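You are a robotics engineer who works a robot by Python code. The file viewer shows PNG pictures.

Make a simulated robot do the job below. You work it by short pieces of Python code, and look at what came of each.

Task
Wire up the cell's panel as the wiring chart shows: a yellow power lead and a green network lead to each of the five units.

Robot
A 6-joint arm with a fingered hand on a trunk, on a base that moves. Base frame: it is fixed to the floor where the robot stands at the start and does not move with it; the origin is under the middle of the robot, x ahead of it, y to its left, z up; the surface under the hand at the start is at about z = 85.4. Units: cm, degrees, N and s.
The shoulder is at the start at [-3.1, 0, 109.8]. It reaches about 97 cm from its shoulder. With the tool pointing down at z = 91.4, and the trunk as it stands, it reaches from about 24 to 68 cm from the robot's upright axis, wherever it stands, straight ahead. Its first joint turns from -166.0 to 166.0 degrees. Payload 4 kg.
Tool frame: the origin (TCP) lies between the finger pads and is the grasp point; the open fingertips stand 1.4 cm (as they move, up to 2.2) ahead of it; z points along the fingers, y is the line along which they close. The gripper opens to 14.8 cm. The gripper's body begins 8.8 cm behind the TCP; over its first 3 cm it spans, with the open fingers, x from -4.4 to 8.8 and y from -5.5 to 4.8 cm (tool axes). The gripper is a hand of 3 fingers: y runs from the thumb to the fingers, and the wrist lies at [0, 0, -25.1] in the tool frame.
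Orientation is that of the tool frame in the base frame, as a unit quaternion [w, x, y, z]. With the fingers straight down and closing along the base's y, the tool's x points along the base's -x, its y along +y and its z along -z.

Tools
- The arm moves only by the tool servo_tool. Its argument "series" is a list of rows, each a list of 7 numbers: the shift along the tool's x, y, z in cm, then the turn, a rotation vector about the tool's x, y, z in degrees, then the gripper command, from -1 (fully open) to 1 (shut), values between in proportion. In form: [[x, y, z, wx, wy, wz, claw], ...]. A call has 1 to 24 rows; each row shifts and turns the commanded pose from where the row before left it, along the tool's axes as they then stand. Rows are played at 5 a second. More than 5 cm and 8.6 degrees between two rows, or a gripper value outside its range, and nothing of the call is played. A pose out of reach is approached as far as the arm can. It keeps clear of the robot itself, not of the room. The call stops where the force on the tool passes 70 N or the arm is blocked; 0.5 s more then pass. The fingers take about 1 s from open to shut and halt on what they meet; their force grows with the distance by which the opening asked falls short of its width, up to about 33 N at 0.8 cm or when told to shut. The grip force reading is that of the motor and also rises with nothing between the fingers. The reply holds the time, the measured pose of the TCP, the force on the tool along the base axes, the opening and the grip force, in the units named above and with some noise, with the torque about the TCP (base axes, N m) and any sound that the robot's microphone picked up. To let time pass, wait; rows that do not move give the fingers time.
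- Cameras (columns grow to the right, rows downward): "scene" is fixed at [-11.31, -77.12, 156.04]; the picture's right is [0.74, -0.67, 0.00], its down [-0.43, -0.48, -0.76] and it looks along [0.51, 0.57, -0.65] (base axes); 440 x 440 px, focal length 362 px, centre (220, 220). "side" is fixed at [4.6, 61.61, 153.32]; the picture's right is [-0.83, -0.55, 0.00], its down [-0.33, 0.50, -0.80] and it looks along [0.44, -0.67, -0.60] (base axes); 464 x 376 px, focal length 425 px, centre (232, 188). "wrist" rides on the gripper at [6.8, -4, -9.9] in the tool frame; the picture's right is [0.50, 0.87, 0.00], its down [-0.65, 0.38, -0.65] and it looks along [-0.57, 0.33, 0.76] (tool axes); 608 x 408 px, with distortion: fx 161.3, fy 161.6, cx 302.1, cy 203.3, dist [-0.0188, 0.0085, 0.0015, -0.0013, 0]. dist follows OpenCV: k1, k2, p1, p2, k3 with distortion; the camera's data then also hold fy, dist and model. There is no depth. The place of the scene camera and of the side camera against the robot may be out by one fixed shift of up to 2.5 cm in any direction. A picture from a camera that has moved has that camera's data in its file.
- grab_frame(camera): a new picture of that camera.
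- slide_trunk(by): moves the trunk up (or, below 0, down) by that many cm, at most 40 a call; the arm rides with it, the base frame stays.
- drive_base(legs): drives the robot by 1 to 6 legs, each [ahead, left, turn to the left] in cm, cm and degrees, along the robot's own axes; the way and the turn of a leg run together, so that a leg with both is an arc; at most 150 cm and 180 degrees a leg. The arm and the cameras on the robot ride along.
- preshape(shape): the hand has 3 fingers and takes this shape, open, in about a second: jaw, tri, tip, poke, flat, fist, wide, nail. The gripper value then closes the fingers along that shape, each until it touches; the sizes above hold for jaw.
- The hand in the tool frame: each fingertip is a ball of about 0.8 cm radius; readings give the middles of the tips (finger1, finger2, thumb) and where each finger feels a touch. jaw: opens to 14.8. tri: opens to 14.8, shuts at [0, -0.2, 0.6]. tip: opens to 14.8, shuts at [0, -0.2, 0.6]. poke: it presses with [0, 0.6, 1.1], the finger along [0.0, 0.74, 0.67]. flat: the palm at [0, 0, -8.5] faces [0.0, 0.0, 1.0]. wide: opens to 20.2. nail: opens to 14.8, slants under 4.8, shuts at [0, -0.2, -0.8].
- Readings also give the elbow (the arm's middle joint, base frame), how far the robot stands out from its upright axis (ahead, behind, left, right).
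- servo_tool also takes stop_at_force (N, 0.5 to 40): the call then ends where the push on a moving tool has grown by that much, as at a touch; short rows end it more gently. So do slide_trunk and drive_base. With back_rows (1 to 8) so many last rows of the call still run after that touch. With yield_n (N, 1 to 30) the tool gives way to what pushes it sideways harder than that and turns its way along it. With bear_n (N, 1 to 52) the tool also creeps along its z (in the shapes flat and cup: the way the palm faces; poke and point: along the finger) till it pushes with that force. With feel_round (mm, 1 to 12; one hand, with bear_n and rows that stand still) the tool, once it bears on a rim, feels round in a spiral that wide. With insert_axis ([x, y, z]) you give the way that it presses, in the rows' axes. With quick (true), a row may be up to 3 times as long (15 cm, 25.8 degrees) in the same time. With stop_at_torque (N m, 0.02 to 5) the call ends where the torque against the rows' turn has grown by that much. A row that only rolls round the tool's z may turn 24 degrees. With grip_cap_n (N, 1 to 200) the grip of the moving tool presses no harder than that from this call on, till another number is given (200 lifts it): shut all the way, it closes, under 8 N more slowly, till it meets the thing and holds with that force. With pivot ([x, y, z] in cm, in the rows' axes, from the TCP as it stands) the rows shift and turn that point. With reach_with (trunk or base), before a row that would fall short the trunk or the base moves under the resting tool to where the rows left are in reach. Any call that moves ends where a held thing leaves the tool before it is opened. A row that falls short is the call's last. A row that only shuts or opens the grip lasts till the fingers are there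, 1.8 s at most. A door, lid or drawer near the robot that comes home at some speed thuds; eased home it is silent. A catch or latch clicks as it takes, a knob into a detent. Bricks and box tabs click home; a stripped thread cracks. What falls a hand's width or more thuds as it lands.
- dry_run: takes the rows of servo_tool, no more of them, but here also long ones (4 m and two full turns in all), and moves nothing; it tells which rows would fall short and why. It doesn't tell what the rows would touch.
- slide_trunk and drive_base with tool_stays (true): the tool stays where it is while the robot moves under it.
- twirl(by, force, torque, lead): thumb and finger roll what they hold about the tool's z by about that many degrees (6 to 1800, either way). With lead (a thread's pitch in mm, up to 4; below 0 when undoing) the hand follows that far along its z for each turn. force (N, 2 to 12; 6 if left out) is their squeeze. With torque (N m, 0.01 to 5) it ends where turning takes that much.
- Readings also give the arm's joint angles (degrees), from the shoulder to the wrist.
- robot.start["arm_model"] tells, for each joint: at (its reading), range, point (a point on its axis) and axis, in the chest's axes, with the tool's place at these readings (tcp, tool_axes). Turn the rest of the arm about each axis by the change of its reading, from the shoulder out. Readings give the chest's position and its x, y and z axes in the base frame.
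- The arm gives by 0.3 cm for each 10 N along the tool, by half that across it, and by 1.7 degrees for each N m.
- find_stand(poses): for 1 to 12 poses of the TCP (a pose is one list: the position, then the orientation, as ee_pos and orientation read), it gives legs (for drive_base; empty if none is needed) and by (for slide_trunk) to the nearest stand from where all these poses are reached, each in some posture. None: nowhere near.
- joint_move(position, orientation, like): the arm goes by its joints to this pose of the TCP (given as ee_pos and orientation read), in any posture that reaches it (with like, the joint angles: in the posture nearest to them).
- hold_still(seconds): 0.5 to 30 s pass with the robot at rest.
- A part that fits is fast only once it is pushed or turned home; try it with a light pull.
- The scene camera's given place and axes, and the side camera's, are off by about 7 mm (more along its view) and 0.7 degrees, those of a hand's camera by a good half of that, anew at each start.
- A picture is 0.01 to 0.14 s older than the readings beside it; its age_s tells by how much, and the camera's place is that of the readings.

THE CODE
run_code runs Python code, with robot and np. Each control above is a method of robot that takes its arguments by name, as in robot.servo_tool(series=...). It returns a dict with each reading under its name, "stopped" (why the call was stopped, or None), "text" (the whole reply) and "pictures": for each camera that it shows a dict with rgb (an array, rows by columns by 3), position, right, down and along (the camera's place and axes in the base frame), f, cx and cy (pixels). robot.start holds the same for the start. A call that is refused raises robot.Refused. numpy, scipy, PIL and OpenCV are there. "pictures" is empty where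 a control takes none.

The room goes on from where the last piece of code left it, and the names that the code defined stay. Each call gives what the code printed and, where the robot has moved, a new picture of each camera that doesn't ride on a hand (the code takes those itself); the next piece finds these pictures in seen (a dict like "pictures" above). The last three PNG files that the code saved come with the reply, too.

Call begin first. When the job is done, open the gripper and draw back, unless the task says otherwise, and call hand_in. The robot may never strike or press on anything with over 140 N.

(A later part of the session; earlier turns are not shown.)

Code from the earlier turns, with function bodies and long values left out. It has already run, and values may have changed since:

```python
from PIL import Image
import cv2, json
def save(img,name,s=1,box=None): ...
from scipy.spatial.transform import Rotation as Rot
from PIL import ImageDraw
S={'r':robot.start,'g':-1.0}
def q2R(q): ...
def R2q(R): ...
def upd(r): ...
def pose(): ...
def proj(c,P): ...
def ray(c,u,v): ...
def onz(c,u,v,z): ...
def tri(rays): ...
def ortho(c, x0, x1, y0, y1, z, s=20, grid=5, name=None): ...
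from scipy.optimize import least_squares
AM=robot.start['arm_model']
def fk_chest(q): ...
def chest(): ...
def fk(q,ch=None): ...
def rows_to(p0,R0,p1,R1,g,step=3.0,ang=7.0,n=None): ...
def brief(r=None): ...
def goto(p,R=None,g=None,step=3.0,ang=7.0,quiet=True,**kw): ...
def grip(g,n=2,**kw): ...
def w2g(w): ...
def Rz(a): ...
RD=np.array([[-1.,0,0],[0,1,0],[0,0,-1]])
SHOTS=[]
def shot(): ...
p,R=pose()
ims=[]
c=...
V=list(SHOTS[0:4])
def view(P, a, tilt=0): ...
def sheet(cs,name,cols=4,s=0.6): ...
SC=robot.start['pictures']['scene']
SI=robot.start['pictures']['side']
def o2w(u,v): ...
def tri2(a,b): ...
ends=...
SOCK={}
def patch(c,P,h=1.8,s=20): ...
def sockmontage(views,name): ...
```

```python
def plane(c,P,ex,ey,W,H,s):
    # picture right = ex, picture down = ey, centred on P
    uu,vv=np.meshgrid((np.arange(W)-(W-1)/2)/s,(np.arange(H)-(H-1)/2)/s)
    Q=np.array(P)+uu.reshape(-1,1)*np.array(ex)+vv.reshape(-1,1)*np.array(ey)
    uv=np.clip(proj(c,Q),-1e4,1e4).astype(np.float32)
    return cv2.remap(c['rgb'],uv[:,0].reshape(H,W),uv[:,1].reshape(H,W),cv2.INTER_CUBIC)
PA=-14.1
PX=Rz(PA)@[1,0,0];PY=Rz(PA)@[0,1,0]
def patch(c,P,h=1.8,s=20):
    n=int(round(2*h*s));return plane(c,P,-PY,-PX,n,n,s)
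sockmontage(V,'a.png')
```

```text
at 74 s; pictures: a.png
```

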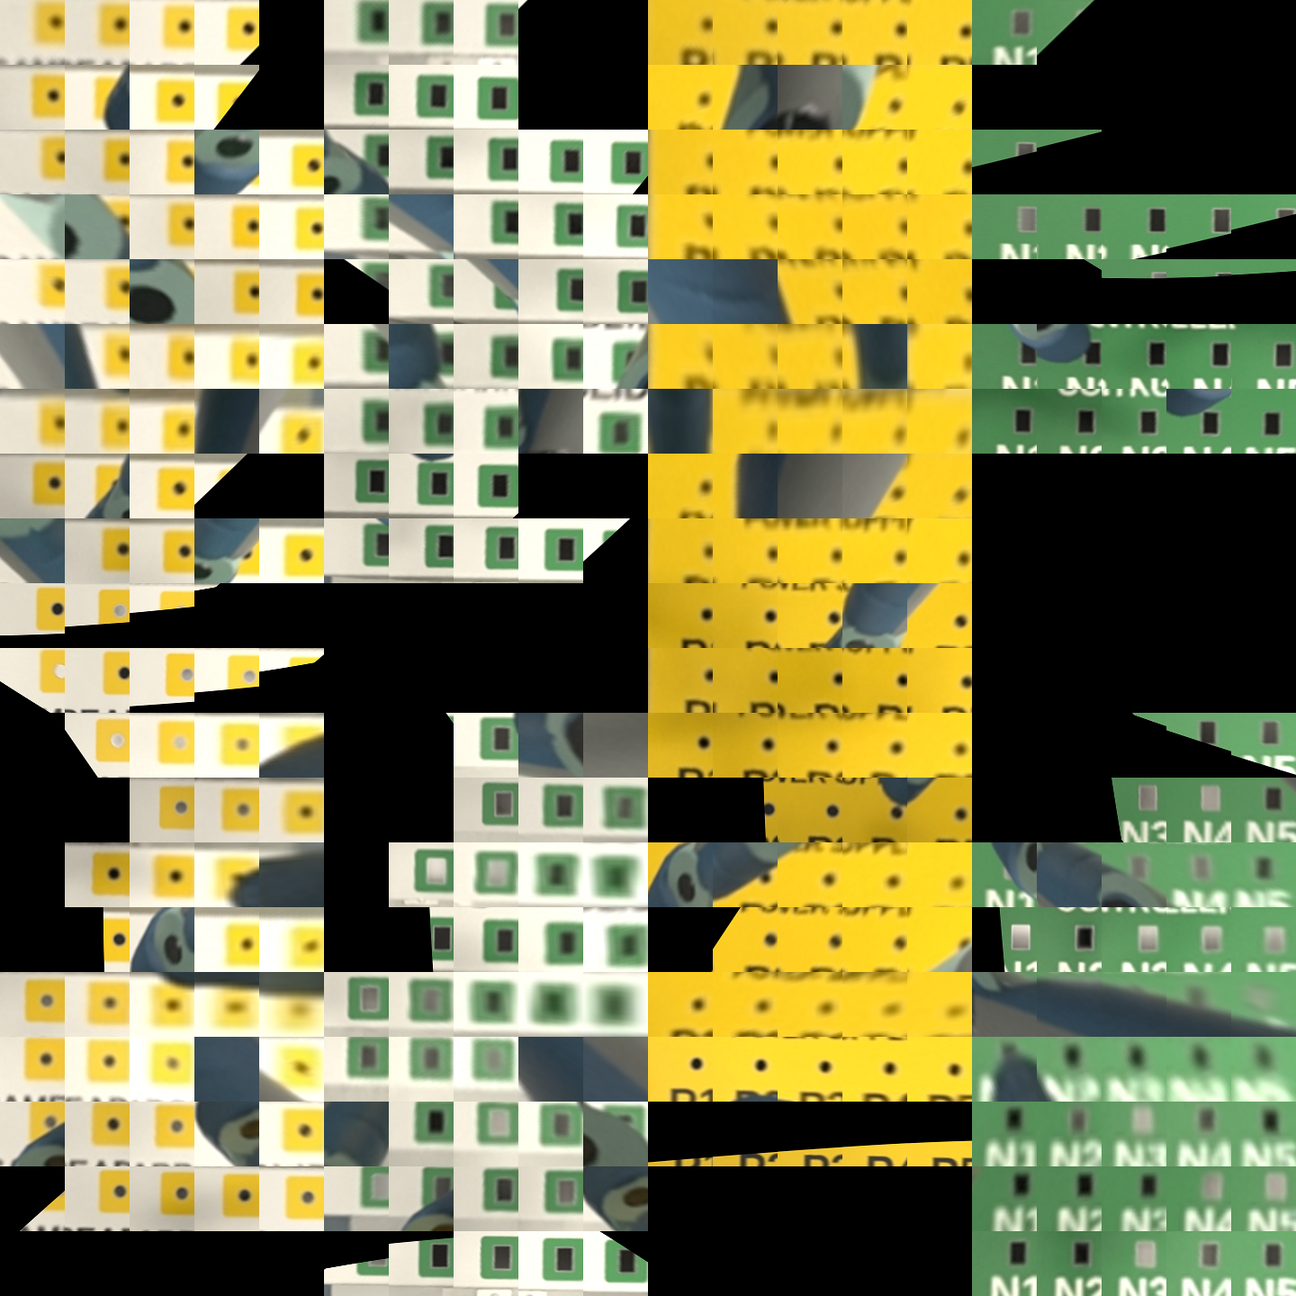

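```python
from scipy import ndimage as ndi
for k in SOCK: SOCK[k]=SOCK[k]-1.15*PY+0.35*PX
def detect(c,k,P=None,h=1.6,s=20):
    P=SOCK[k] if P is None else P
    im=patch(c,P,h,s).astype(float);n=im.shape[0]
    if (im.sum(2)==0).mean()>0.15: return None
    col=(im[...,0]+im[...,1])/2-im[...,2] if k[0] in 'YP' else im[...,1]-(im[...,0]+im[...,2])/2
    col=ndi.gaussian_filter(col,0.7)
    ref=np.percentile(col,75)
    if ref<(70 if k[0] in 'YP' else 25): return None
    m=col<0.62*ref
    lab,nn=ndi.label(m);best=None
    for i in range(1,nn+1):
        yy,xx=np.nonzero(lab==i)
        if yy.min()==0 or xx.min()==0 or yy.max()==n-1 or xx.max()==n-1: continue
        A=len(yy)/s/s
        lo,hi=(0.12,0.6) if k[0] in 'YP' else (0.8,1.7)
        if not lo<A<hi: continue
        d=np.hypot(yy.mean()-(n-1)/2,xx.mean()-(n-1)/2)/s
        if d<0.9 and (best is None or d<best[0]):
            mm=ndi.binary_dilation(lab==i,iterations=2);wt=np.clip((0.85*ref-col)/ref,0,0.55)*mm
            cy,cx=ndi.center_of_mass(wt);best=(d,cx,cy,A,(np.ptp(xx)+1)/s,(np.ptp(yy)+1)/s)
    if best is None: return None
    Q=P-PY*(best[1]-(n-1)/2)/s-PX*(best[2]-(n-1)/2)/s
    return proj(c,Q)[0],Q,best[3:]
OBS=[]
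for i,c in enumerate(V):
    for k in SOCK:
        d=detect(c,k)
        if d is not None and np.linalg.norm(c['position']-SOCK[k])<33: OBS.append((i,k,d[0],d[2]))
print(len(OBS),{k:sum(o[1]==k for o in OBS) for k in SOCK})
print('size Y',np.median([o[3] for o in OBS if o[1][0] in 'YP'],0),'size G',np.median([o[3] for o in OBS if o[1][0] in 'GN'],0))
def camR(c): return np.stack([c['right'],c['down'],c['along']],1)
def fix(c,x):
    d=dict(c);R=camR(c);u,_,vt=np.linalg.svd(R);R=u@vt
    d['position']=np.array(c['position'])+R@x[:3];R=R@Rot.from_rotvec(np.radians(x[3:6])).as_matrix()
    d['right'],d['down'],d['along']=R.T
    if len(x)>6: d['f']=c['f']*(1+x[6]/100);d['fy']=c['fy']*(1+x[6]/100)
    return d
keys=list(SOCK)
def res(x):
    cs=[fix(c,x[:6]) for c in V];P=x[6:].reshape(-1,3)
    return np.concatenate([proj(cs[i],P[keys.index(k)])[0]-uv for i,k,uv,_ in OBS]+[x[:6]*0.3])
x0=np.concatenate([np.zeros(6)]+[SOCK[k] for k in keys])
sol=least_squares(res,x0,loss='soft_l1',f_scale=0.5)
print(sol.x[:6],np.std(sol.fun))
e=sol.fun[:-6].reshape(-1,2)
for i in range(len(V)):
    m=[j for j,o in enumerate(OBS) if o[0]==i]
    if m: print(i,len(m),e[m].mean(0),e[m].std(0))
for k,P in zip(keys,sol.x[6:].reshape(-1,3)): print(k,P,np.array([P@PX,P@PY]))
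```

```text
145 {'Y1': 7, 'Y2': 9, 'Y3': 12, 'Y4': 5, 'Y5': 5, 'G1': 7, 'G2': 10, 'G3': 14, 'G4': 10, 'G5': 2, 'P1': 8, 'P2': 8, 'P3': 9, 'P4': 6, 'P5': 5, 'N1': 6, 'N2': 6, 'N3': 6, 'N4': 5, 'N5': 5}
size Y [0.41 0.72 0.72] size G [1.38 1.05 1.4 ]
[ 0.25  0.24 -0.16  0.04  0.05 -0.43] 0.4344381304144841
1 5 [-0.36  0.3 ] [0.14 0.26]
2 9 [0.92 0.16] [0.24 0.09]
3 9 [-0.02  0.04] [0.22 0.12]
4 6 [-0.27  0.  ] [0.38 0.13]
5 5 [-0.24 -0.34] [0.1  0.29]
6 7 [-0.37  0.37] [0.12 0.3 ]
7 6 [ 0.79 -0.33] [0.5  0.34]
8 12 [-0.09  0.1 ] [0.32 0.19]
9 5 [0.04 0.95] [0.47 0.35]
10 8 [ 0.47 -0.24] [0.21 0.16]
11 10 [-0.41 -0.3 ] [0.21 0.3 ]
12 9 [-0.11  0.37] [0.25 0.32]
13 6 [0.1 0.3] [0.21 0.15]
14 6 [-0.15 -0.59] [0.33 0.18]
15 6 [-0.07 -0.07] [0.11 0.12]
16 9 [0.19 0.16] [0.15 0.17]
17 10 [0.42 0.04] [0.32 0.21]
18 11 [ 0.   -0.62] [0.14 0.39]
19 6 [-0.11  0.1 ] [0.26 0.31]
Y1 [49.24  3.58 89.25] [46.89 15.47]
Y2 [46.73 -6.3  89.25] [46.86  5.27]
Y3 [ 44.2  -16.16  89.31] [46.81 -4.91]
Y4 [ 41.67 -25.97  89.37] [ 46.74 -15.04]
Y5 [ 39.17 -35.83  89.34] [ 46.72 -25.2 ]
G1 [43.91  4.96 89.26] [41.38 15.5 ]
G2 [41.38 -4.91 89.33] [41.33  5.32]
G3 [ 38.88 -14.78  89.37] [41.31 -4.86]
G4 [ 36.38 -24.62  89.39] [ 41.28 -15.02]
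G5 [ 33.8  -34.4   89.58] [ 41.16 -25.13]
P1 [ 57.97 -10.64  89.27] [58.81  3.8 ]
P2 [ 56.87 -14.88  89.32] [58.78 -0.57]
P3 [ 55.76 -19.1   89.34] [58.74 -4.94]
P4 [ 54.7  -23.39  89.27] [58.75 -9.36]
P5 [ 53.54 -27.57  89.4 ] [ 58.65 -13.69]
N1 [29.88 -3.42 89.37] [29.81  3.96]
N2 [28.79 -7.65 89.35] [29.79 -0.41]
N3 [ 27.72 -11.88  89.31] [29.78 -4.77]
N4 [ 26.69 -16.15  89.4 ] [29.82 -9.16]
N5 [ 25.61 -20.4   89.33] [ 29.81 -13.55]
at 74 s; pictures: none, as the robot has not moved
```

```python
XC=sol.x[:6].copy()
for k,P in zip(keys,sol.x[6:].reshape(-1,3)): SOCK[k]=P.copy()
PA=-14.34;PX=Rz(PA)@[1,0,0];PY=Rz(PA)@[0,1,0]
for g in 'YGPN':
    A=np.array([SOCK[g+str(i)] for i in range(1,6)]);u=A@PX;v=A@PY
    cv=np.polyfit(np.arange(5),v,1);print(g,u.mean(),cv,u-u.mean(),v-np.polyval(cv,np.arange(5)))
    for i in range(5): SOCK[g+str(i+1)]=PX*np.median(u)+PY*np.polyval(cv,i)+[0,0,89.33]
def shot():
    c=fix(robot.grab_frame(camera='wrist')['pictures']['wrist'],XC);p,R=pose();c['tp']=p;c['tR']=R;c['tips']=np.array(S['r']['fingertips']);SHOTS.append(c);return c
V=[fix(c,XC) for c in V]
# calibrate the fixed cameras on the sockets
def calib(c,pts):
    def f(x): 
        d=fix(c,x);return np.concatenate([proj(d,SOCK[k])[0]-proj(c,o2w(*uv))[0] for k,uv in pts.items()]+[x*[.1,.1,.1,.3,.3,.3]])
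    s=least_squares(f,np.zeros(6));print(s.x,np.abs(s.fun).max());return s.x
XSI=calib(SI,dict(Y1=(709,393),Y5=(1212,516),G1=(692,461),G5=(1197,585),P1=(888,280),P5=(1105,332),N1=(802,638),N5=(1019,692)))
XSC=calib(SC,dict(Y1=(607,391),Y5=(1105,518),G1=(590,459),G5=(1087,585),P1=(786,283),P5=(1001,335),N1=(696,635),N5=(909,689)))
sc=fix(SC,XSC);si=fix(SI,XSI)
print('chart bottom',onz(sc,867/3,662/3,85.2),onz(sc,1162/3,1000/3,85.2))
print('chart top L',tri([ray(sc,1047/3,400/3),ray(si,209.5,53.5)]))
print('table corners',onz(sc,268/3,464/3,85.2),onz(sc,715/3,362/3,85.2),onz(sc,680/3,1319/3,85.2))
print('yellow',onz(sc,703/3,1063/3,86),onz(sc,715/3,1115/3,86),'green',onz(sc,910/3,852/3,86),onz(sc,938/3,884/3,86))
goto([30,-25,101],Rz(-130)@RD)
goto([20,-53,98],Rz(-130)@RD);upd(robot.hold_still(seconds=0.5));c1=shot()
goto([22,-53,91],Rz(-130)@RD);upd(robot.hold_still(seconds=0.5));c2=shot();brief()
goto([38,-48,92],Rz(-190)@RD);upd(robot.hold_still(seconds=0.5));c3=shot();brief()
sheet([c1,c2,c3],'a.png',2,1.2)
```

```text
Y 46.82266887516609 [-10.17  15.65] [ 0.    0.01  0.01 -0.02  0.  ] [ 0.02 -0.01 -0.02  0.01  0.01]
G 41.31243795902445 [-10.16  15.66] [ 0.   -0.    0.02  0.03 -0.05] [ 0.02 -0.   -0.03 -0.02  0.03]
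P 58.76596067666709 [-4.38  4.05] [ 0.03  0.02 -0.01  0.02 -0.06] [-0.    0.    0.01 -0.03  0.02]
N 29.82063660524106 [-4.38  4.09] [-0.02 -0.03 -0.02  0.03  0.05] [-0.01 -0.    0.01  0.   -0.01]
[0.08 0.15 0.72 0.25 0.41 0.51] 0.29182144639980834
[ 0.61  0.48 -1.33  0.03  0.22 -0.04] 0.31520382475218867
chart bottom [ 60.64 -30.22  85.2 ] [ 46.63 -70.01  85.2 ]
chart top L (array([ 74.56, -35.37, 111.73]), [0.21791167592872845, 0.21791167592876393])
table corners [33.8  47.22 85.2 ] [98.27 30.42 85.2 ] [  5.39 -61.65  85.2 ]
yellow [ 17.41 -51.08  86.  ] [ 15.39 -54.34  86.  ] green [ 43.38 -48.97  86.  ] [ 42.4  -52.56  86.  ]
pos [21.89, -52.95, 91.18] F [-0.02, -0.25, 0.05] w 14.76 gf 0.2 q [66.0, 40.2, 0.0, 83.4, 10.3, 53.0, -31.9] stop: None
pos [38.08, -48.12, 91.77] F [0.15, -0.13, -0.07] w 14.76 gf 0.1 q [50.7, 45.1, 0.0, 68.5, 8.0, 61.2, 46.0] stop: None
at 84 s; pictures: scene, side, a.png
```

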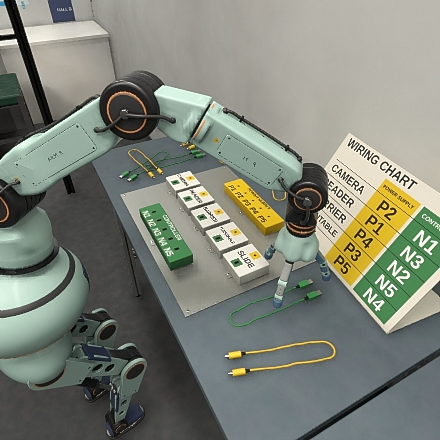

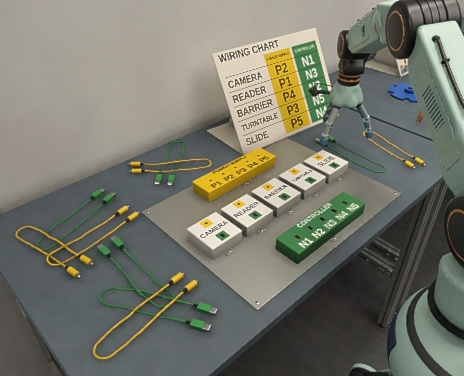

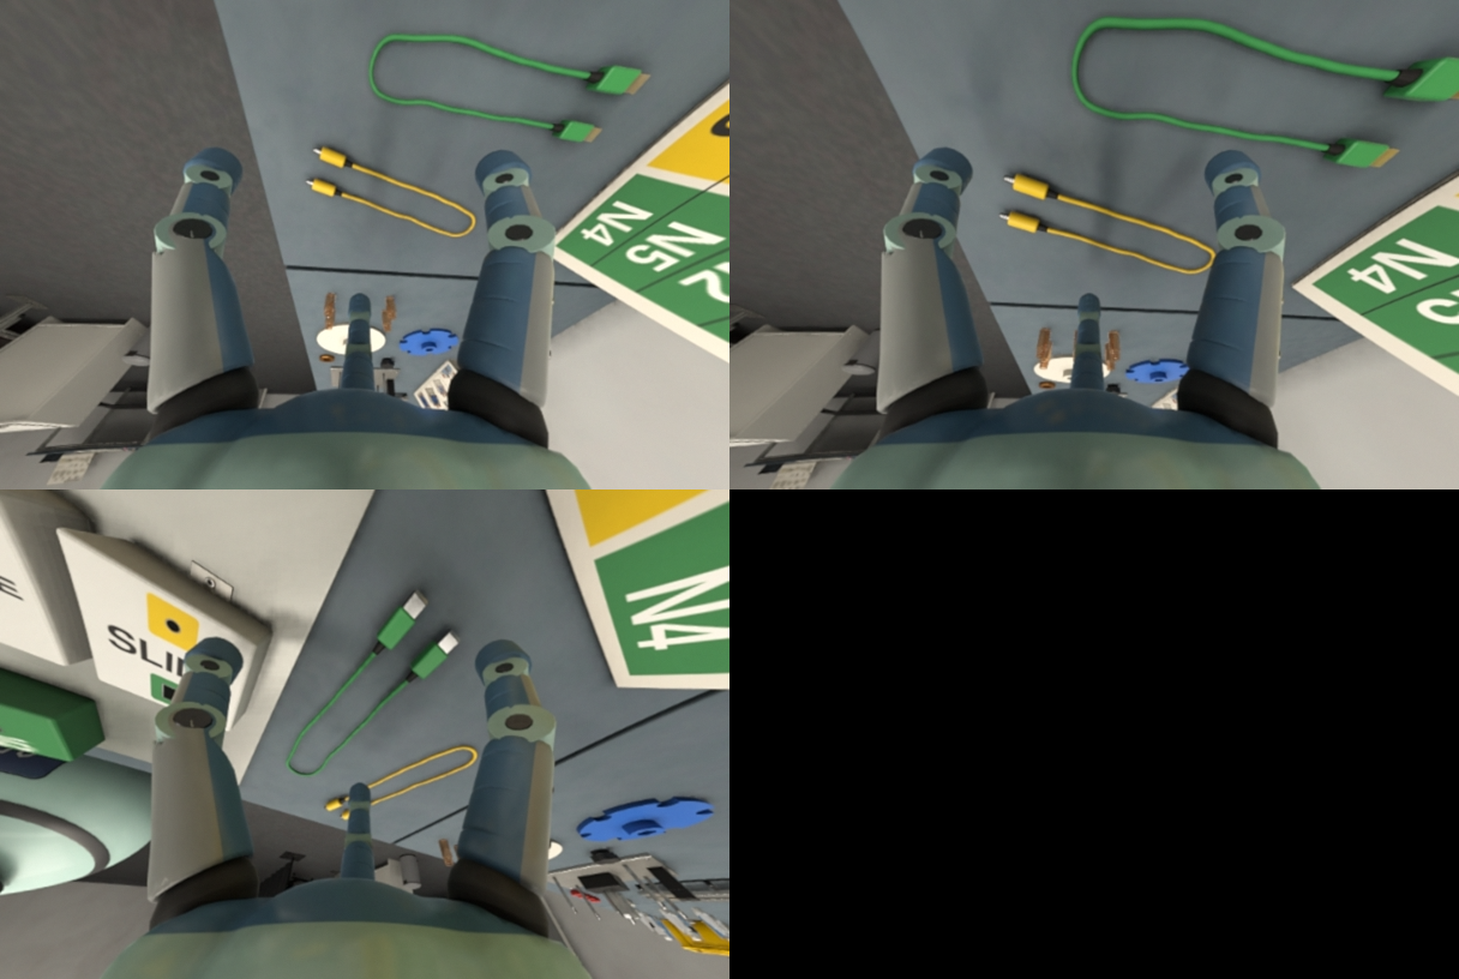

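```python
def hcat(ims,name=None,s=1):
    ims=[np.array(i) for i in ims];H=max(i.shape[0] for i in ims)
    out=np.hstack([np.pad(i,((0,H-i.shape[0]),(0,4),(0,0))) for i in ims])
    if name: save(out,name,s)
    return out
hcat([ortho(c3,39,48,-56,-46,86.3,50,1),ortho(c2,39,48,-56,-46,86.3,50,1),ortho(c1,39,48,-56,-46,86.3,50,1)],'a.png')
hcat([ortho(c2,12,21,-58,-48,86,50,1),ortho(c1,12,21,-58,-48,86,50,1),ortho(c3,12,21,-58,-48,86,50,1)],'b.png')
hcat([ortho(V[1],33,42,19,29,86.3,50,1),ortho(V[7],41,50,14,24,86,50,1),ortho(V[1],41,50,14,24,86,50,1)],'c.png')
```

```text
at 84 s; pictures: a.png, b.png, c.png
```

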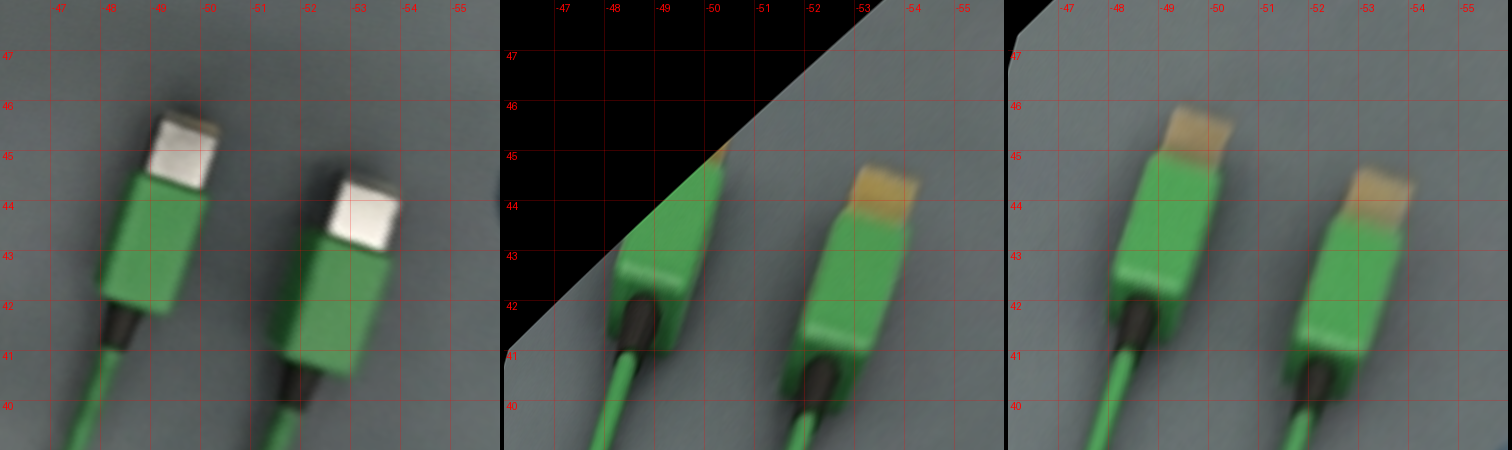

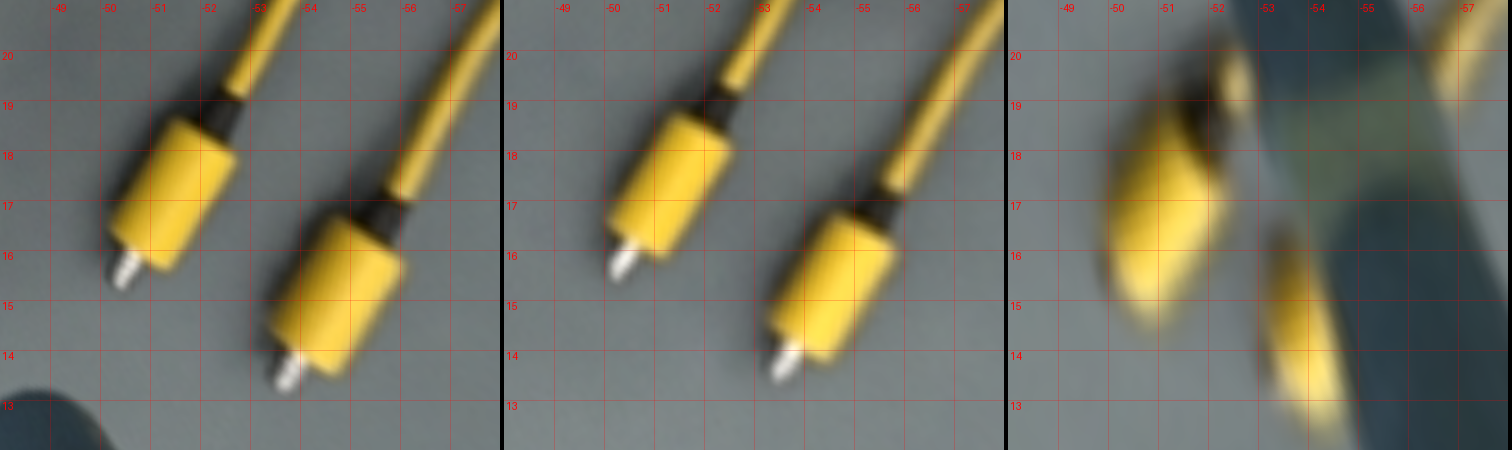

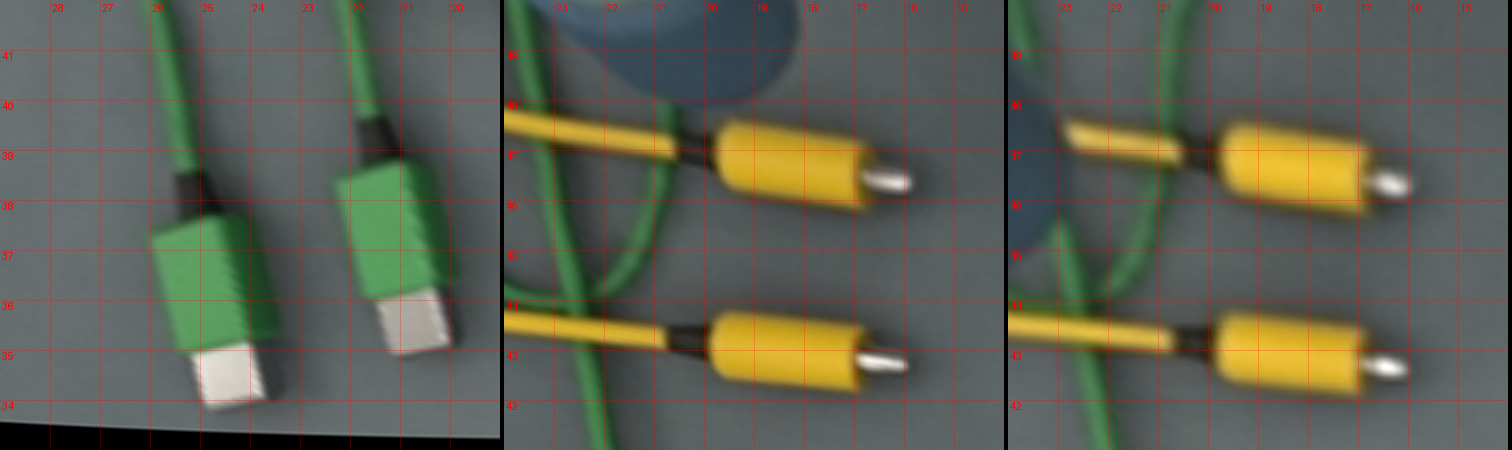

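```python
LO=np.array([r[0] for r in AM['range']]);HI=np.array([r[1] for r in AM['range']])
IDX=[0,1,3,4,5,6]
def ik(p,R,q0=None,ch=None):
    q0=np.array(S['r']['joint angles'] if q0 is None else q0,float)
    def f(x):
        q=q0.copy();q[IDX]=x;pp,RR,_=fk(q,ch)
        u,_,vt=np.linalg.svd(RR)
        return np.concatenate([pp-p,20*Rot.from_matrix((u@vt).T@R).as_rotvec()])
    s=least_squares(f,q0[IDX],max_nfev=40);q=q0.copy();q[IDX]=s.x
    return q,np.linalg.norm(s.fun)
def margin(q): return np.min(np.minimum(q-LO,HI-q)[IDX])
def check(path,q0=None,show=True):
    p0,R0=pose();q=np.array(S['r']['joint angles'],float);ok=True
    for p,R in path:
        rv=Rot.from_matrix(R0.T@R).as_rotvec();n=max(1,int(max(np.linalg.norm(np.array(p)-p0)/8,np.degrees(np.linalg.norm(rv))/15)));m=1e9;em=0;j6=1e9
        for i in range(1,n+1):
            q,e=ik(p0+(np.array(p)-p0)*i/n,R0@Rot.from_rotvec(rv*i/n).as_matrix(),q);m=min(m,margin(q));em=max(em,e);j6=min(j6,abs(q[5]))
        if show: print(np.round(p,1),np.round(q),'margin %.0f err %.2f j6min %.0f'%(m,em,j6))
        ok&=(m>1 and em<0.1);p0,R0=np.array(p,float),R
    return ok
goto([36,-45,105]);grip(w2g(3))
goto([40,0,115],Rz(-100)@RD)
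Pv=np.array(SI['position'])+32*np.array(SI['along'])+2*np.array(SI['down']);print(Pv)
# hand seen square-on: tool z along the picture's down
def frame(z,x):
    z=np.array(z,float);z/=np.linalg.norm(z);x=np.array(x,float);x-=z*(x@z);x/=np.linalg.norm(x);return np.stack([x,np.cross(z,x),z],1)
Rv=frame(SI['down'],SI['along'])
check([([25,35,125],Rz(-200)@RD),(Pv,Rv)])
```

```text
goto: err 0.49 cm 0.6 deg pos [39.9, 0.36, 114.68] F [-0.1, -0.3, -0.1] w 3.12 gf 0.1 q [-0.6, -0.9, 0.0, 99.2, -0.4, 73.1, 10.1] stop: None
[ 18.06  41.21 132.56]
[ 25  35 125] [-58.   5.   0.  80.  -8.  91. 168.] margin 4 err 0.00 j6min 75
[ 18.1  41.2 132.6] [-52.  -1.   0.  82.  28.  82. 197.] margin -25 err 0.00 j6min 82
at 92 s; pictures: scene, side
```

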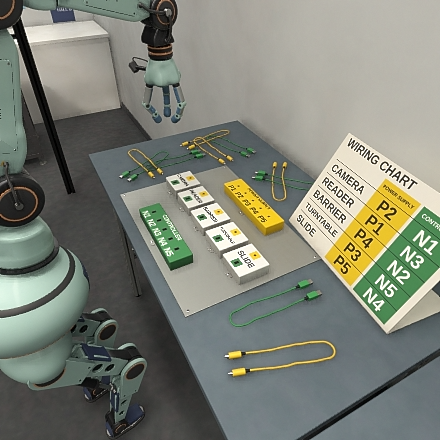

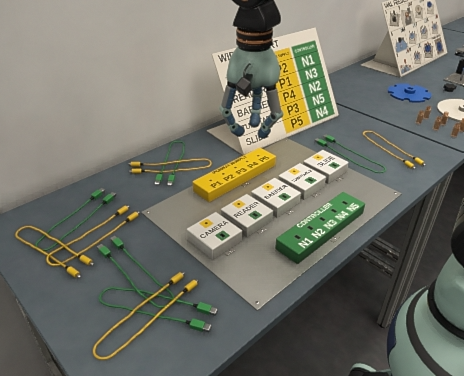

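```python
Rv=frame(SI['down'],-np.array(SI['along']))
if check([([28,30,125],Rz(-30)@RD),(Pv,Rv)]):
    goto([28,30,125],Rz(-30)@RD);goto(Pv,Rv)
    ims=[]
    for sh,w in [('tip',1.3),('tip',0),('nail',1.3)]:
        upd(robot.preshape(shape=sh));grip(w2g(w),5);upd(robot.hold_still(seconds=1))
        c=fix(robot.grab_frame(camera='side')['pictures']['side'],XSI);p,R=pose()
        im=plane(c,p-4*R[:,2],R[:,1],R[:,2],480,480,32).copy()
        for t in S['r']['fingertips']:
            cv2.circle(im,(int(240+t[1]*32),int(240+(t[2]+4)*32)),int(.8*32),(255,0,0),1)
        ims.append(im);print(S['r']['fingertips'],S['r']['grip_width'])
    hcat(ims,'a.png')
```

```text
[ 28  30 125] [-51.   1.   0.  83.  -7.  90.  -9.] margin 25 err 0.00 j6min 76
[ 18.1  41.2 132.6] [-52.  -1.   0.  82.  28.  82.  17.] margin 23 err 0.00 j6min 82
goto: err 0.59 cm 0.5 deg pos [27.95, 29.69, 125.5] F [-0.4, 0.2, 0.3] w 3.12 gf 0.0 q [-50.7, 1.0, 0.0, 82.6, -7.1, 90.5, -9.6] stop: None
[[1.29, 0.68, 0.57], [-1.33, 0.65, 0.6], [-0.06, -1.6, 0.58]] 1.25
[[0.7, 0.33, 0.78], [-0.6, 0.11, 0.72], [-0.06, -3.51, 0.64]] 2.41
[[1.3, 0.74, -0.83], [-1.21, 0.69, -0.89], [-0.02, -1.56, -0.83]] 1.4
at 117 s; pictures: scene, side, a.png
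```

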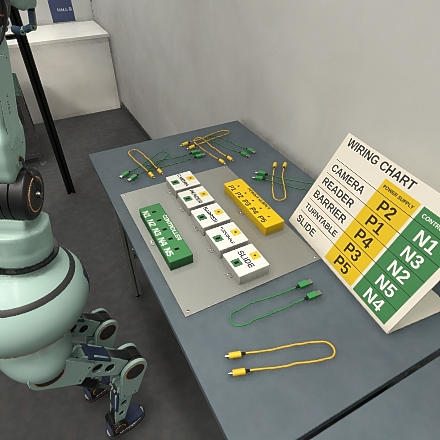

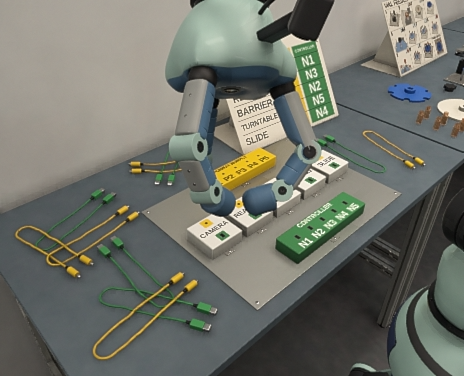

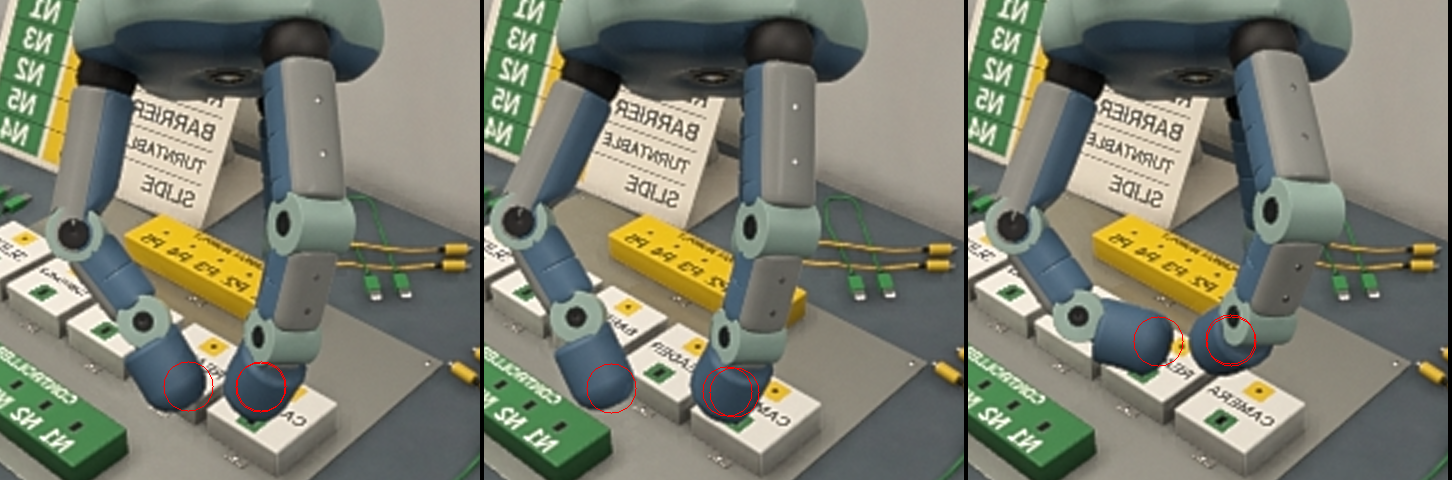

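```python
def Rpick(yaw,phi):
    a=np.array([np.cos(np.radians(yaw)),np.sin(np.radians(yaw)),0]);dn=np.array([0,0,-1.]);f=np.radians(phi)
    z=np.cos(f)*a+np.sin(f)*dn;y=-np.sin(f)*a+np.cos(f)*dn
    return np.stack([np.cross(y,z),y,z],1)
goto([28,30,125],Rz(-30)@RD)
print(Rpick(-97,90),Rz(-7)@RD)
check([([43,22,105],Rpick(-97,90)),([43,22,100],Rpick(-97,32)),([43,19,87],Rpick(-97,32))])
goto([43,24,105],Rpick(-97,90))
upd(robot.preshape(shape='tip'))
r=grip(1,5);print(r['fingertips'],r['grip_width'],r['gripper_force'])
r=upd(robot.hold_still(seconds=1));print(r['fingertips'],r['grip_width'],r['gripper_force'])
r=grip(w2g(2.6),5);print(r['fingertips'],r['grip_width'],r['gripper_force'])
for i in range(4):
    r=grip(1,1,grip_cap_n=8);print(r['time'],r['fingertips'],r['grip_width'],r['gripper_force'])
print(r['text'])
r=grip(w2g(2.6),5);print(r['fingertips'],r['grip_width'],r['gripper_force'])
```

```text
[[-0.99  0.12 -0.  ]
 [ 0.12  0.99 -0.  ]
 [ 0.   -0.   -1.  ]] [[-0.99  0.12  0.  ]
 [ 0.12  0.99  0.  ]
 [ 0.    0.   -1.  ]]
[ 43  22 105] [-27.  16.   0.  94.  -5.  63. -54.] margin 36 err 0.00 j6min 63
[ 43  22 100] [-42.  50.   0.  64. -40. 108. -34.] margin 7 err 0.00 j6min 77
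[43 19 87] [-39.  59.   0.  69. -40.  96. -27.] margin 19 err 0.00 j6min 96
[[0.59, 0.24, 0.57], [-0.51, 0.24, 0.64], [0.02, -0.63, 0.41]] 0.02 33.1
[[0.59, 0.24, 0.57], [-0.51, 0.24, 0.64], [0.02, -0.63, 0.41]] 0.02 33.1
[[1.8, 1.15, 0.64], [-1.8, 0.98, 0.64], [0.02, -2.12, 0.57]] 2.58 0.1
132.4 [[0.58, 0.34, 0.75], [-0.59, 0.28, 0.71], [0.04, -0.66, 0.65]] 0.01 8.3
132.8 [[0.54, 0.41, 0.7], [-0.57, 0.34, 0.7], [0.04, -0.66, 0.65]] 0.01 8.3
133.1 [[0.54, 0.41, 0.7], [-0.57, 0.34, 0.7], [0.04, -0.66, 0.65]] 0.01 7.9
133.4 [[0.54, 0.41, 0.7], [-0.57, 0.34, 0.7], [0.04, -0.66, 0.65]] 0.01 7.9
time: 133.4
ee_pos: [42.83, 23.93, 105.01]
orientation: [-0.003, 0.059, 0.998, -0.001]
contact_force: [-0.1, -0.8, -0.8]
mean force: [-0.19, 0.23, -0.44]
torque: [0.01, 0.04, -0.04]
grip_width: 0.01
gripper_force: 7.9
shape: tip
fingertips: [[0.54, 0.41, 0.7], [-0.57, 0.34, 0.7], [0.04, -0.66, 0.65]]
joint angles: [-29.5, 17.2, 0.0, 91.6, -4.8, 63.9, -51.8]
elbow: [14.93, 7.43, 142.12]
joints allow a turn about the tool's z of: [220.0, -120.0]
trunk travel left (down, up): [-25.0, 6.7]
robot x, y, heading: [0.14, -0.09, 0.0]
stands out: [48.5, 29.3, 35.4, 26.0]
chest position: [-6.0, -0.01, 110.36]
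chest axes: [[0.988, 0.0, -0.1542], [0.0, 1.0, 0.0], [0.1542, 0.0, 0.988]]
[[1.79, 1.05, 0.59], [-1.76, 1.11, 0.6], [-0.08, -2.03, 0.67]] 2.44 0.1
at 135 s; pictures: scene, side
```

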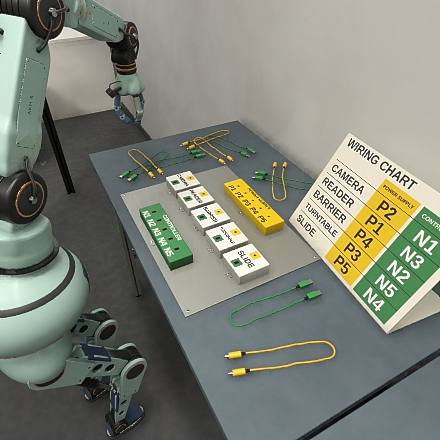

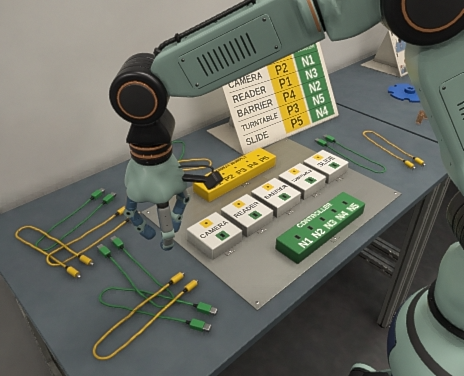

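```python
from scipy.spatial import ConvexHull
ZT=85.2
def cyl(r,a0,a1,n=16):
    t=np.arange(n)*2*np.pi/n
    return np.vstack([np.stack([np.full(n,a),r*np.cos(t),r*np.sin(t)],1) for a in (a0,a1)])
def box(w,h,a0,a1): return np.array([[a,s*w/2,t*h/2] for a in (a0,a1) for s in (-1,1) for t in (-1,1)])
# plug frame: x along the plug to its tip, origin at the middle of the body, y across its width
MOD={'y':dict(body=cyl(.62,-1.3,1.3),tip=cyl(.2,1.3,2.2),boot=cyl(.3,-2.3,-1.3),h=.62,L=2.2),
     'g':dict(body=box(1.45,1.25,-1.3,1.3),tip=box(1.15,.8,1.3,2.45),boot=cyl(.3,-2.3,-1.3),h=.63,L=2.45)}
def colour(rgb,kind):
    im=rgb.astype(float);s=im.sum(2)/3+12
    if kind=='y': return np.clip((((im[...,0]+im[...,1])/2-im[...,2])/s-0.05)/0.65,0,1)*(im[...,0]>=im[...,1]-3)
    return np.clip(((im[...,1]-(im[...,0]+im[...,2])/2)/s-0.05)/0.38,0,1)*(im[...,1]>im[...,0])*(im[...,1]>im[...,2]+4)
def sdist(c,pts,U):
    uv=proj(c,pts);eq=ConvexHull(uv).equations
    return (U@eq[:,:2].T+eq[:,2]).max(1)
def draw(c,kind,P,R,half=40,s=6,extra=None):
    u,v=proj(c,P)[0];u0,v0=int(u)-half,int(v)-half
    I=Image.fromarray(c['rgb']).crop((u0,v0,u0+2*half,v0+2*half)).resize((2*half*s,2*half*s),Image.BICUBIC);d=ImageDraw.Draw(I)
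    if R is not None:
      for part in ('body','tip','boot'):
        uv=proj(c,P+MOD[kind][part]@R.T);uv=(uv[ConvexHull(uv).vertices]-[u0,v0]+.5)*s
        d.line([tuple(x) for x in np.vstack([uv,uv[:1]])],fill=(255,0,0))
    if extra is not None:
        for x in (proj(c,extra)-[u0,v0]+.5)*s: d.ellipse([x[0]-3,x[1]-3,x[0]+3,x[1]+3],outline=(255,0,255))
    return I
def roi(c,P,rad=3.2):
    u,v=proj(c,P)[0];h=int(rad*c['f']/max(4,(P-c['position'])@c['along'])*1.15)+2;H,W=c['rgb'].shape[:2]
    uu,vv=np.meshgrid(np.arange(max(0,int(u)-h),min(W,int(u)+h)),np.arange(max(0,int(v)-h),min(H,int(v)+h)))
    return uu.ravel(),vv.ravel()
def fitplug(cs,kind,model,x0,prior=None,occl=None,its=3):
    x=np.array(x0,float);M=MOD[kind]
    for it in range(its):
        P,R=model(x);data=[]
        for c in cs:
            uu,vv=roi(c,P);U=np.stack([uu,vv],1).astype(float);col=colour(c['rgb'],kind)[vv,uu]
            px=c['f']/((P-c['position'])@c['along'])
            sd=sdist(c,P+M['body']@R.T,U);m=sd<[0.7,0.4,0.25,0.25,0.25][min(it,4)]*px+1
            wt=np.ones(len(uu))
            if occl is not None: wt=np.where(occl(c,U)&(col<0.5),0,1.)
            m&=wt>0;data.append((c,U[m],col[m]))
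        sig=[1.2,0.7,0.5,0.5,0.5][min(it,4)]
        def f(x):
            P,R=model(x);out=[]
            for c,U,col in data:
                s=1/(1+np.exp(np.clip(sdist(c,P+M['body']@R.T,U)/sig,-30,30)))
                out.append(s-col)
            if prior is not None: out.append(prior(x))
            return np.concatenate(out)
        so=least_squares(f,x,diff_step=None,x_scale=1.0,loss='soft_l1',f_scale=0.4,max_nfev=30);x=so.x
    return x,float(np.sqrt(np.mean(so.fun**2)))
def flat(kind,z=None):
    z=ZT if z is None else z
    return lambda x:(np.array([x[0],x[1],z+MOD[kind]['h']]),Rz(x[2]*10))
def locate(cs,kind,xy,yaw,z=None):
    x,e=fitplug(cs,kind,flat(kind,z),[xy[0],xy[1],yaw/10]);P,R=flat(kind,z)(x);print('plug',P,'yaw %.1f'%(x[2]*10),'rms %.3f'%e);return P,x[2]*10
def still(t=0.5): return upd(robot.hold_still(seconds=t))
def look(): still();return shot()
grip(w2g(2.8))
goto([43,22,95],Rpick(-97,45));c1=look()
goto([43,20,90],Rpick(-97,45));c2=look()
for cs in ([c1],[c2],[V[7],V[1]],[c1,c2]): P,yaw=locate(cs,'y',[43,18.4],-97)
hcat([draw(c,'y',P,Rz(yaw)) for c in (c1,c2,V[7])],'a.png');save(c2['rgb'],'b.png',1.5)
```

```text
plug [42.91 17.42 85.82] yaw -78.1 rms 0.347
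plug [43.27 17.72 85.82] yaw -137.6 rms 0.349
plug [42.97 18.43 85.82] yaw -97.4 rms 0.228
plug [43.24 17.77 85.82] yaw -132.0 rms 0.394
at 139 s; pictures: scene, side, a.png, b.png
```

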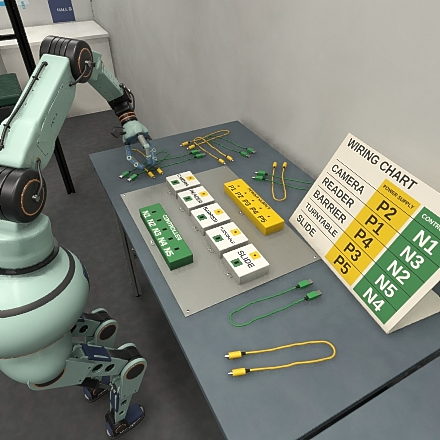

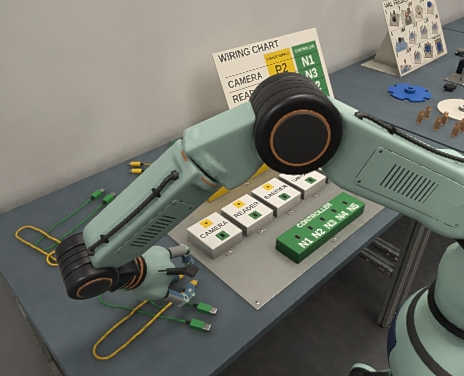

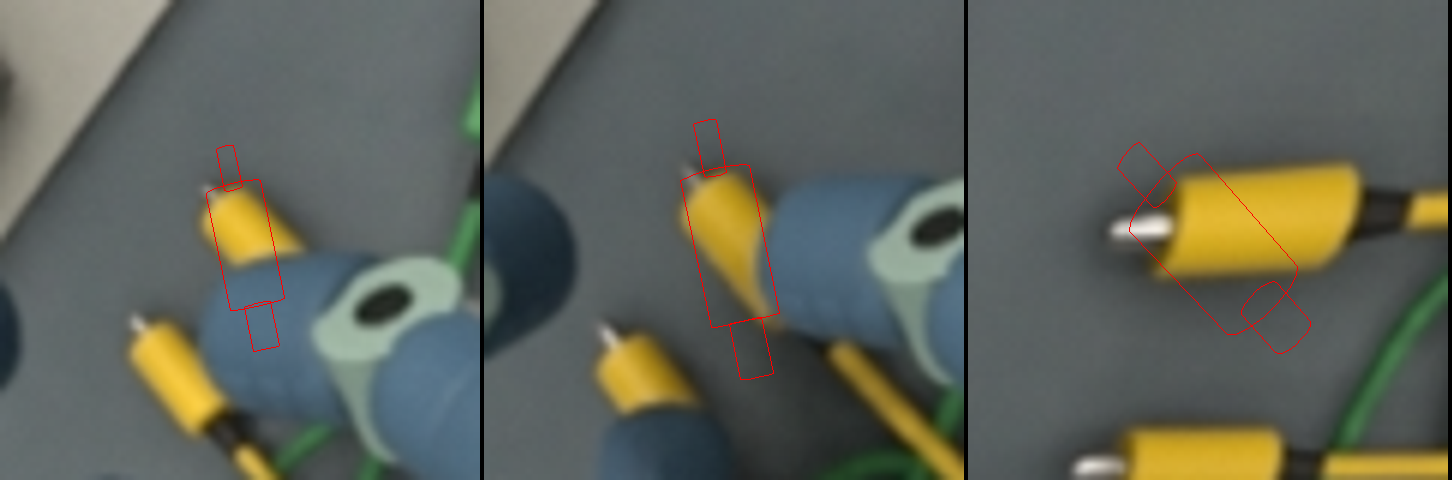

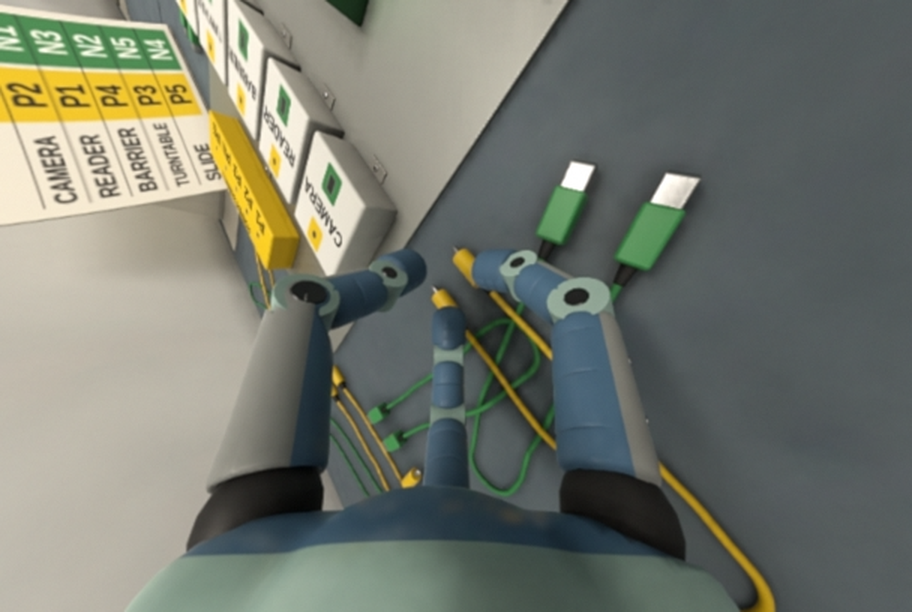

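```python
def occl(c,U):
    if 'tips' not in c: return np.zeros(len(U),bool)
    out=np.zeros(len(U),bool)
    for j,t in enumerate(c['tips']):
        if j==1 and c.get('skip2',True): continue
        e=np.array([[.866,.5,0],[-.866,.5,0],[0,-1,0]][j]);r=t@e
        k=np.clip((r-1.5)/6.7,0,1)
        dip=t+e*(1.45-1.0*k)+[0,0,-2.2-.3*k];pip=t+e*(3.7-3.2*k)+[0,0,-4.9-.8*k]
        if t[2]<0: dip=t+e*2.45+[0,0,-.8];pip=t+e*4.3+[0,0,-3.6]
        for a,b in ((t,dip),(dip,pip)):
            for s in np.linspace(0,1,6):
                Q=c['tp']+c['tR']@(a+(b-a)*s);uv=proj(c,Q)[0];rad=1.22*c['f']/((Q-c['position'])@c['along'])
                out|=np.hypot(*(U-uv).T)<rad
    return out
def locate(cs,kind,xy,yaw,z=None):
    x,e=fitplug(cs,kind,flat(kind,z),[xy[0],xy[1],yaw/10],occl=occl);P,R=flat(kind,z)(x);print('plug',P,'yaw %.1f'%(x[2]*10),'rms %.3f'%e);return P,x[2]*10
def dimfit(cs,kind,xy,yaw):
    keep=MOD[kind]['body'].copy()
    P,yaw=locate(cs,kind,xy,yaw);data=[]
    for c in cs:
        uu,vv=roi(c,P);U=np.stack([uu,vv],1).astype(float);col=colour(c['rgb'],kind)[vv,uu]
        m=sdist(c,P+keep@Rz(yaw).T,U)<4;data.append((c,U[m],col[m]))
    def f(x):
        B=cyl(x[4],-x[3]/2,x[3]/2) if kind=='y' else box(x[4],x[5],-x[3]/2,x[3]/2)
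        return np.concatenate([1/(1+np.exp(sdist(c,x[:3]+B@Rz(x[6]).T,U)/.6))-col for c,U,col in data])
    s=least_squares(f,list(P)+[2.6,.62 if kind=='y' else 1.45,1.25,yaw]);print(s.x,np.std(s.fun))
Cs=SHOTS[-5:-2]
dimfit([V[7],V[1],V[2],V[16]],'y',[43,18.4],-97)
dimfit([V[7],V[1],V[16]],'y',[46.7,18.3],-97)
dimfit(Cs[:2],'y',[17.2,-51.4],150)
dimfit(Cs,'g',[42,-52.7],-17)
dimfit([V[1],V[2],c1,c2],'g',[37.4,21.2],-167)
dimfit([V[1],V[2],c1,c2],'g',[36.3,25],-167)
for cs in ([c1],[c2],[c1,c2]): P,yaw=locate(cs,'y',[43,18.4],-97)
hcat([draw(c,'y',P,Rz(yaw)) for c in (c1,c2,V[7])],'a.png')
```

```text
plug [43.   18.45 85.82] yaw -96.5 rms 0.264
[ 42.98  18.36  85.88   2.53   0.7    1.25 -96.41] 0.2861890190234403
plug [46.71 18.31 85.82] yaw -99.6 rms 0.232
[ 45.95  17.07  88.3    2.25   0.65  -3.43 -98.65] 0.17986676772517202
plug [ 17.2  -51.44  85.82] yaw 149.4 rms 0.280
code14:26: RuntimeWarning: overflow encountered in exp
  return np.concatenate([1/(1+np.exp(sdist(c,x[:3]+B@Rz(x[6]).T,U)/.6))-col for c,U,col in data])
[ 17.56 -51.12  86.86   2.62   0.69  -0.16 148.6 ] 0.10668235207415049
plug [ 42.03 -52.83  85.83] yaw -17.1 rms 0.316
[ 41.92 -52.76  86.16   2.58   1.55   1.05 -18.85] 0.2630869577037682
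plug [37.48 21.24 85.83] yaw -167.4 rms 0.166
[  37.49   21.23   85.76    2.61    1.52    1.11 -167.19] 0.1472131306781187
plug [36.37 24.97 85.83] yaw -166.2 rms 0.221
[  36.37   25.     85.66    2.64    1.59    1.02 -166.19] 0.17346338240190862
plug [42.93 18.08 85.82] yaw -91.8 rms 0.146
plug [43.04 18.12 85.82] yaw -101.7 rms 0.136
plug [43.02 18.11 85.82] yaw -99.7 rms 0.157
at 139 s; pictures: a.png
```

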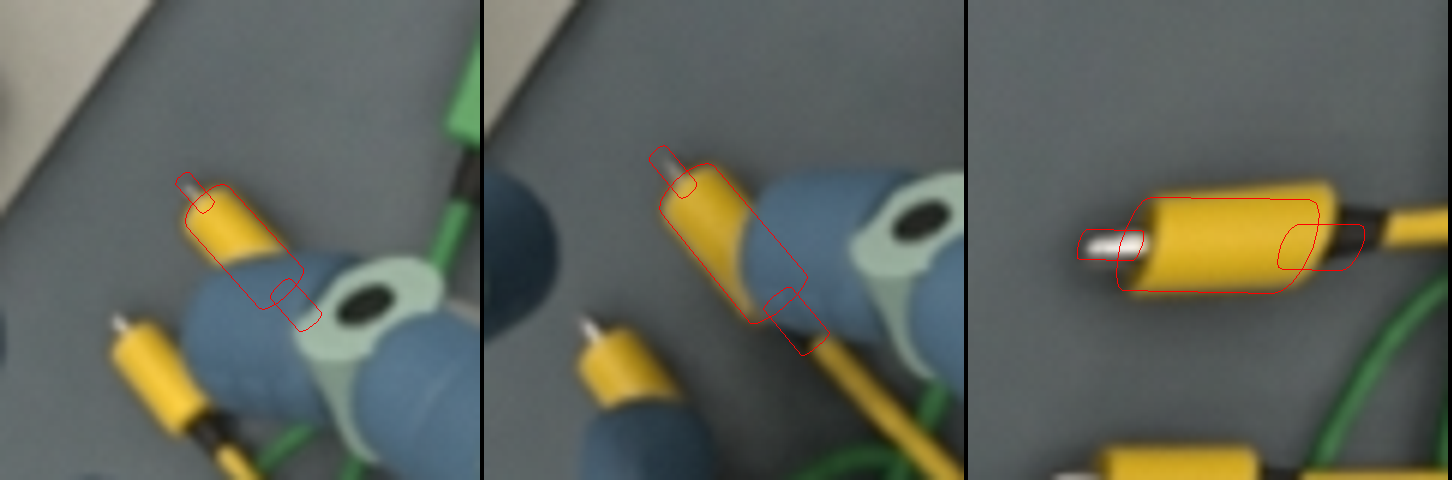

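```python
MOD['y']['body']=cyl(.69,-1.3,1.3);MOD['y']['h']=.68
x,e=fitplug([c1,c2,V[7],V[1]],'y',lambda x:(x[:3],Rz(x[3]*10)),[43,18.3,86,-9.7],occl=occl);print(x,e)
P=x[:3];yaw=x[3]*10
def tipsW():
    p,R=pose();return p+np.array(S['r']['fingertips'])@R.T
a=Rz(yaw)[:,0];Rp=Rpick(yaw,45)
G=P-0.65*a;G[2]=86.2
T=G-Rp@[0,1.1,0.6];print(T)
goto(T+[0,0,1.8],Rp,step=1.5);still();goto(T+[0,0,1.0],Rp);still();print(tipsW())
r=goto(T+[0,0,-0.6],Rp,step=0.15,stop_at_force=2.5);still();brief();print(tipsW());print(S['r']['text'])
c=shot();draw(c,'y',P,Rz(yaw)).save('a.png')
```

```text
[42.95 18.29 85.99 -9.69] 0.12689384973929888
[42.99 18.59 87.4 ]
[[41.14 19.14 87.08]
 [44.99 18.66 87.05]
 [42.78 16.59 89.47]]
goto: err 0.53 cm 0.3 deg pos [42.98, 18.72, 87.31] F [-1.2, 0.2, 0.1] w 2.72 gf 0.1 q [-36.8, 49.7, 0.0, 78.8, -35.5, 82.2, -28.0] stop: stopped in row 9: the force on the tool changed by as much as was asked; the commanded pose now lies on the row's line, as far along as the tool got
pos [42.98, 18.72, 87.31] F [0.18, -0.23, 0.23] w 2.79 gf 0.2 q [-36.8, 49.7, 0.0, 78.8, -35.5, 82.3, -28.0] stop: None
[[41.09 19.3  86.09]
 [44.93 18.87 86.04]
 [42.73 16.73 88.47]]
time: 144.8
ee_pos: [42.98, 18.72, 87.31]
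orientation: [-0.023, 0.054, 0.923, -0.38]
contact_force: [-0.5, 0.3, -0.5]
mean force: [0.18, -0.23, 0.23]
torque: [-0.02, -0.06, -0.01]
grip_width: 2.79
gripper_force: 0.2
shape: tip
fingertips: [[1.94, 1.11, 0.62], [-1.92, 1.16, 0.63], [0.02, -2.24, 0.59]]
joint angles: [-36.8, 49.7, 0.0, 78.8, -35.5, 82.3, -28.0]
elbow: [24.64, 18.55, 127.12]
trunk travel left (down, up): [-25.0, 6.7]
robot x, y, heading: [0.14, -0.09, 0.0]
stands out: [50.8, 29.3, 42.8, 26.0]
chest position: [-6.0, -0.01, 110.36]
chest axes: [[0.988, 0.0, -0.1541], [0.0, 1.0, 0.0], [0.1541, 0.0, 0.988]]
at 145 s; pictures: scene, side, a.png
```

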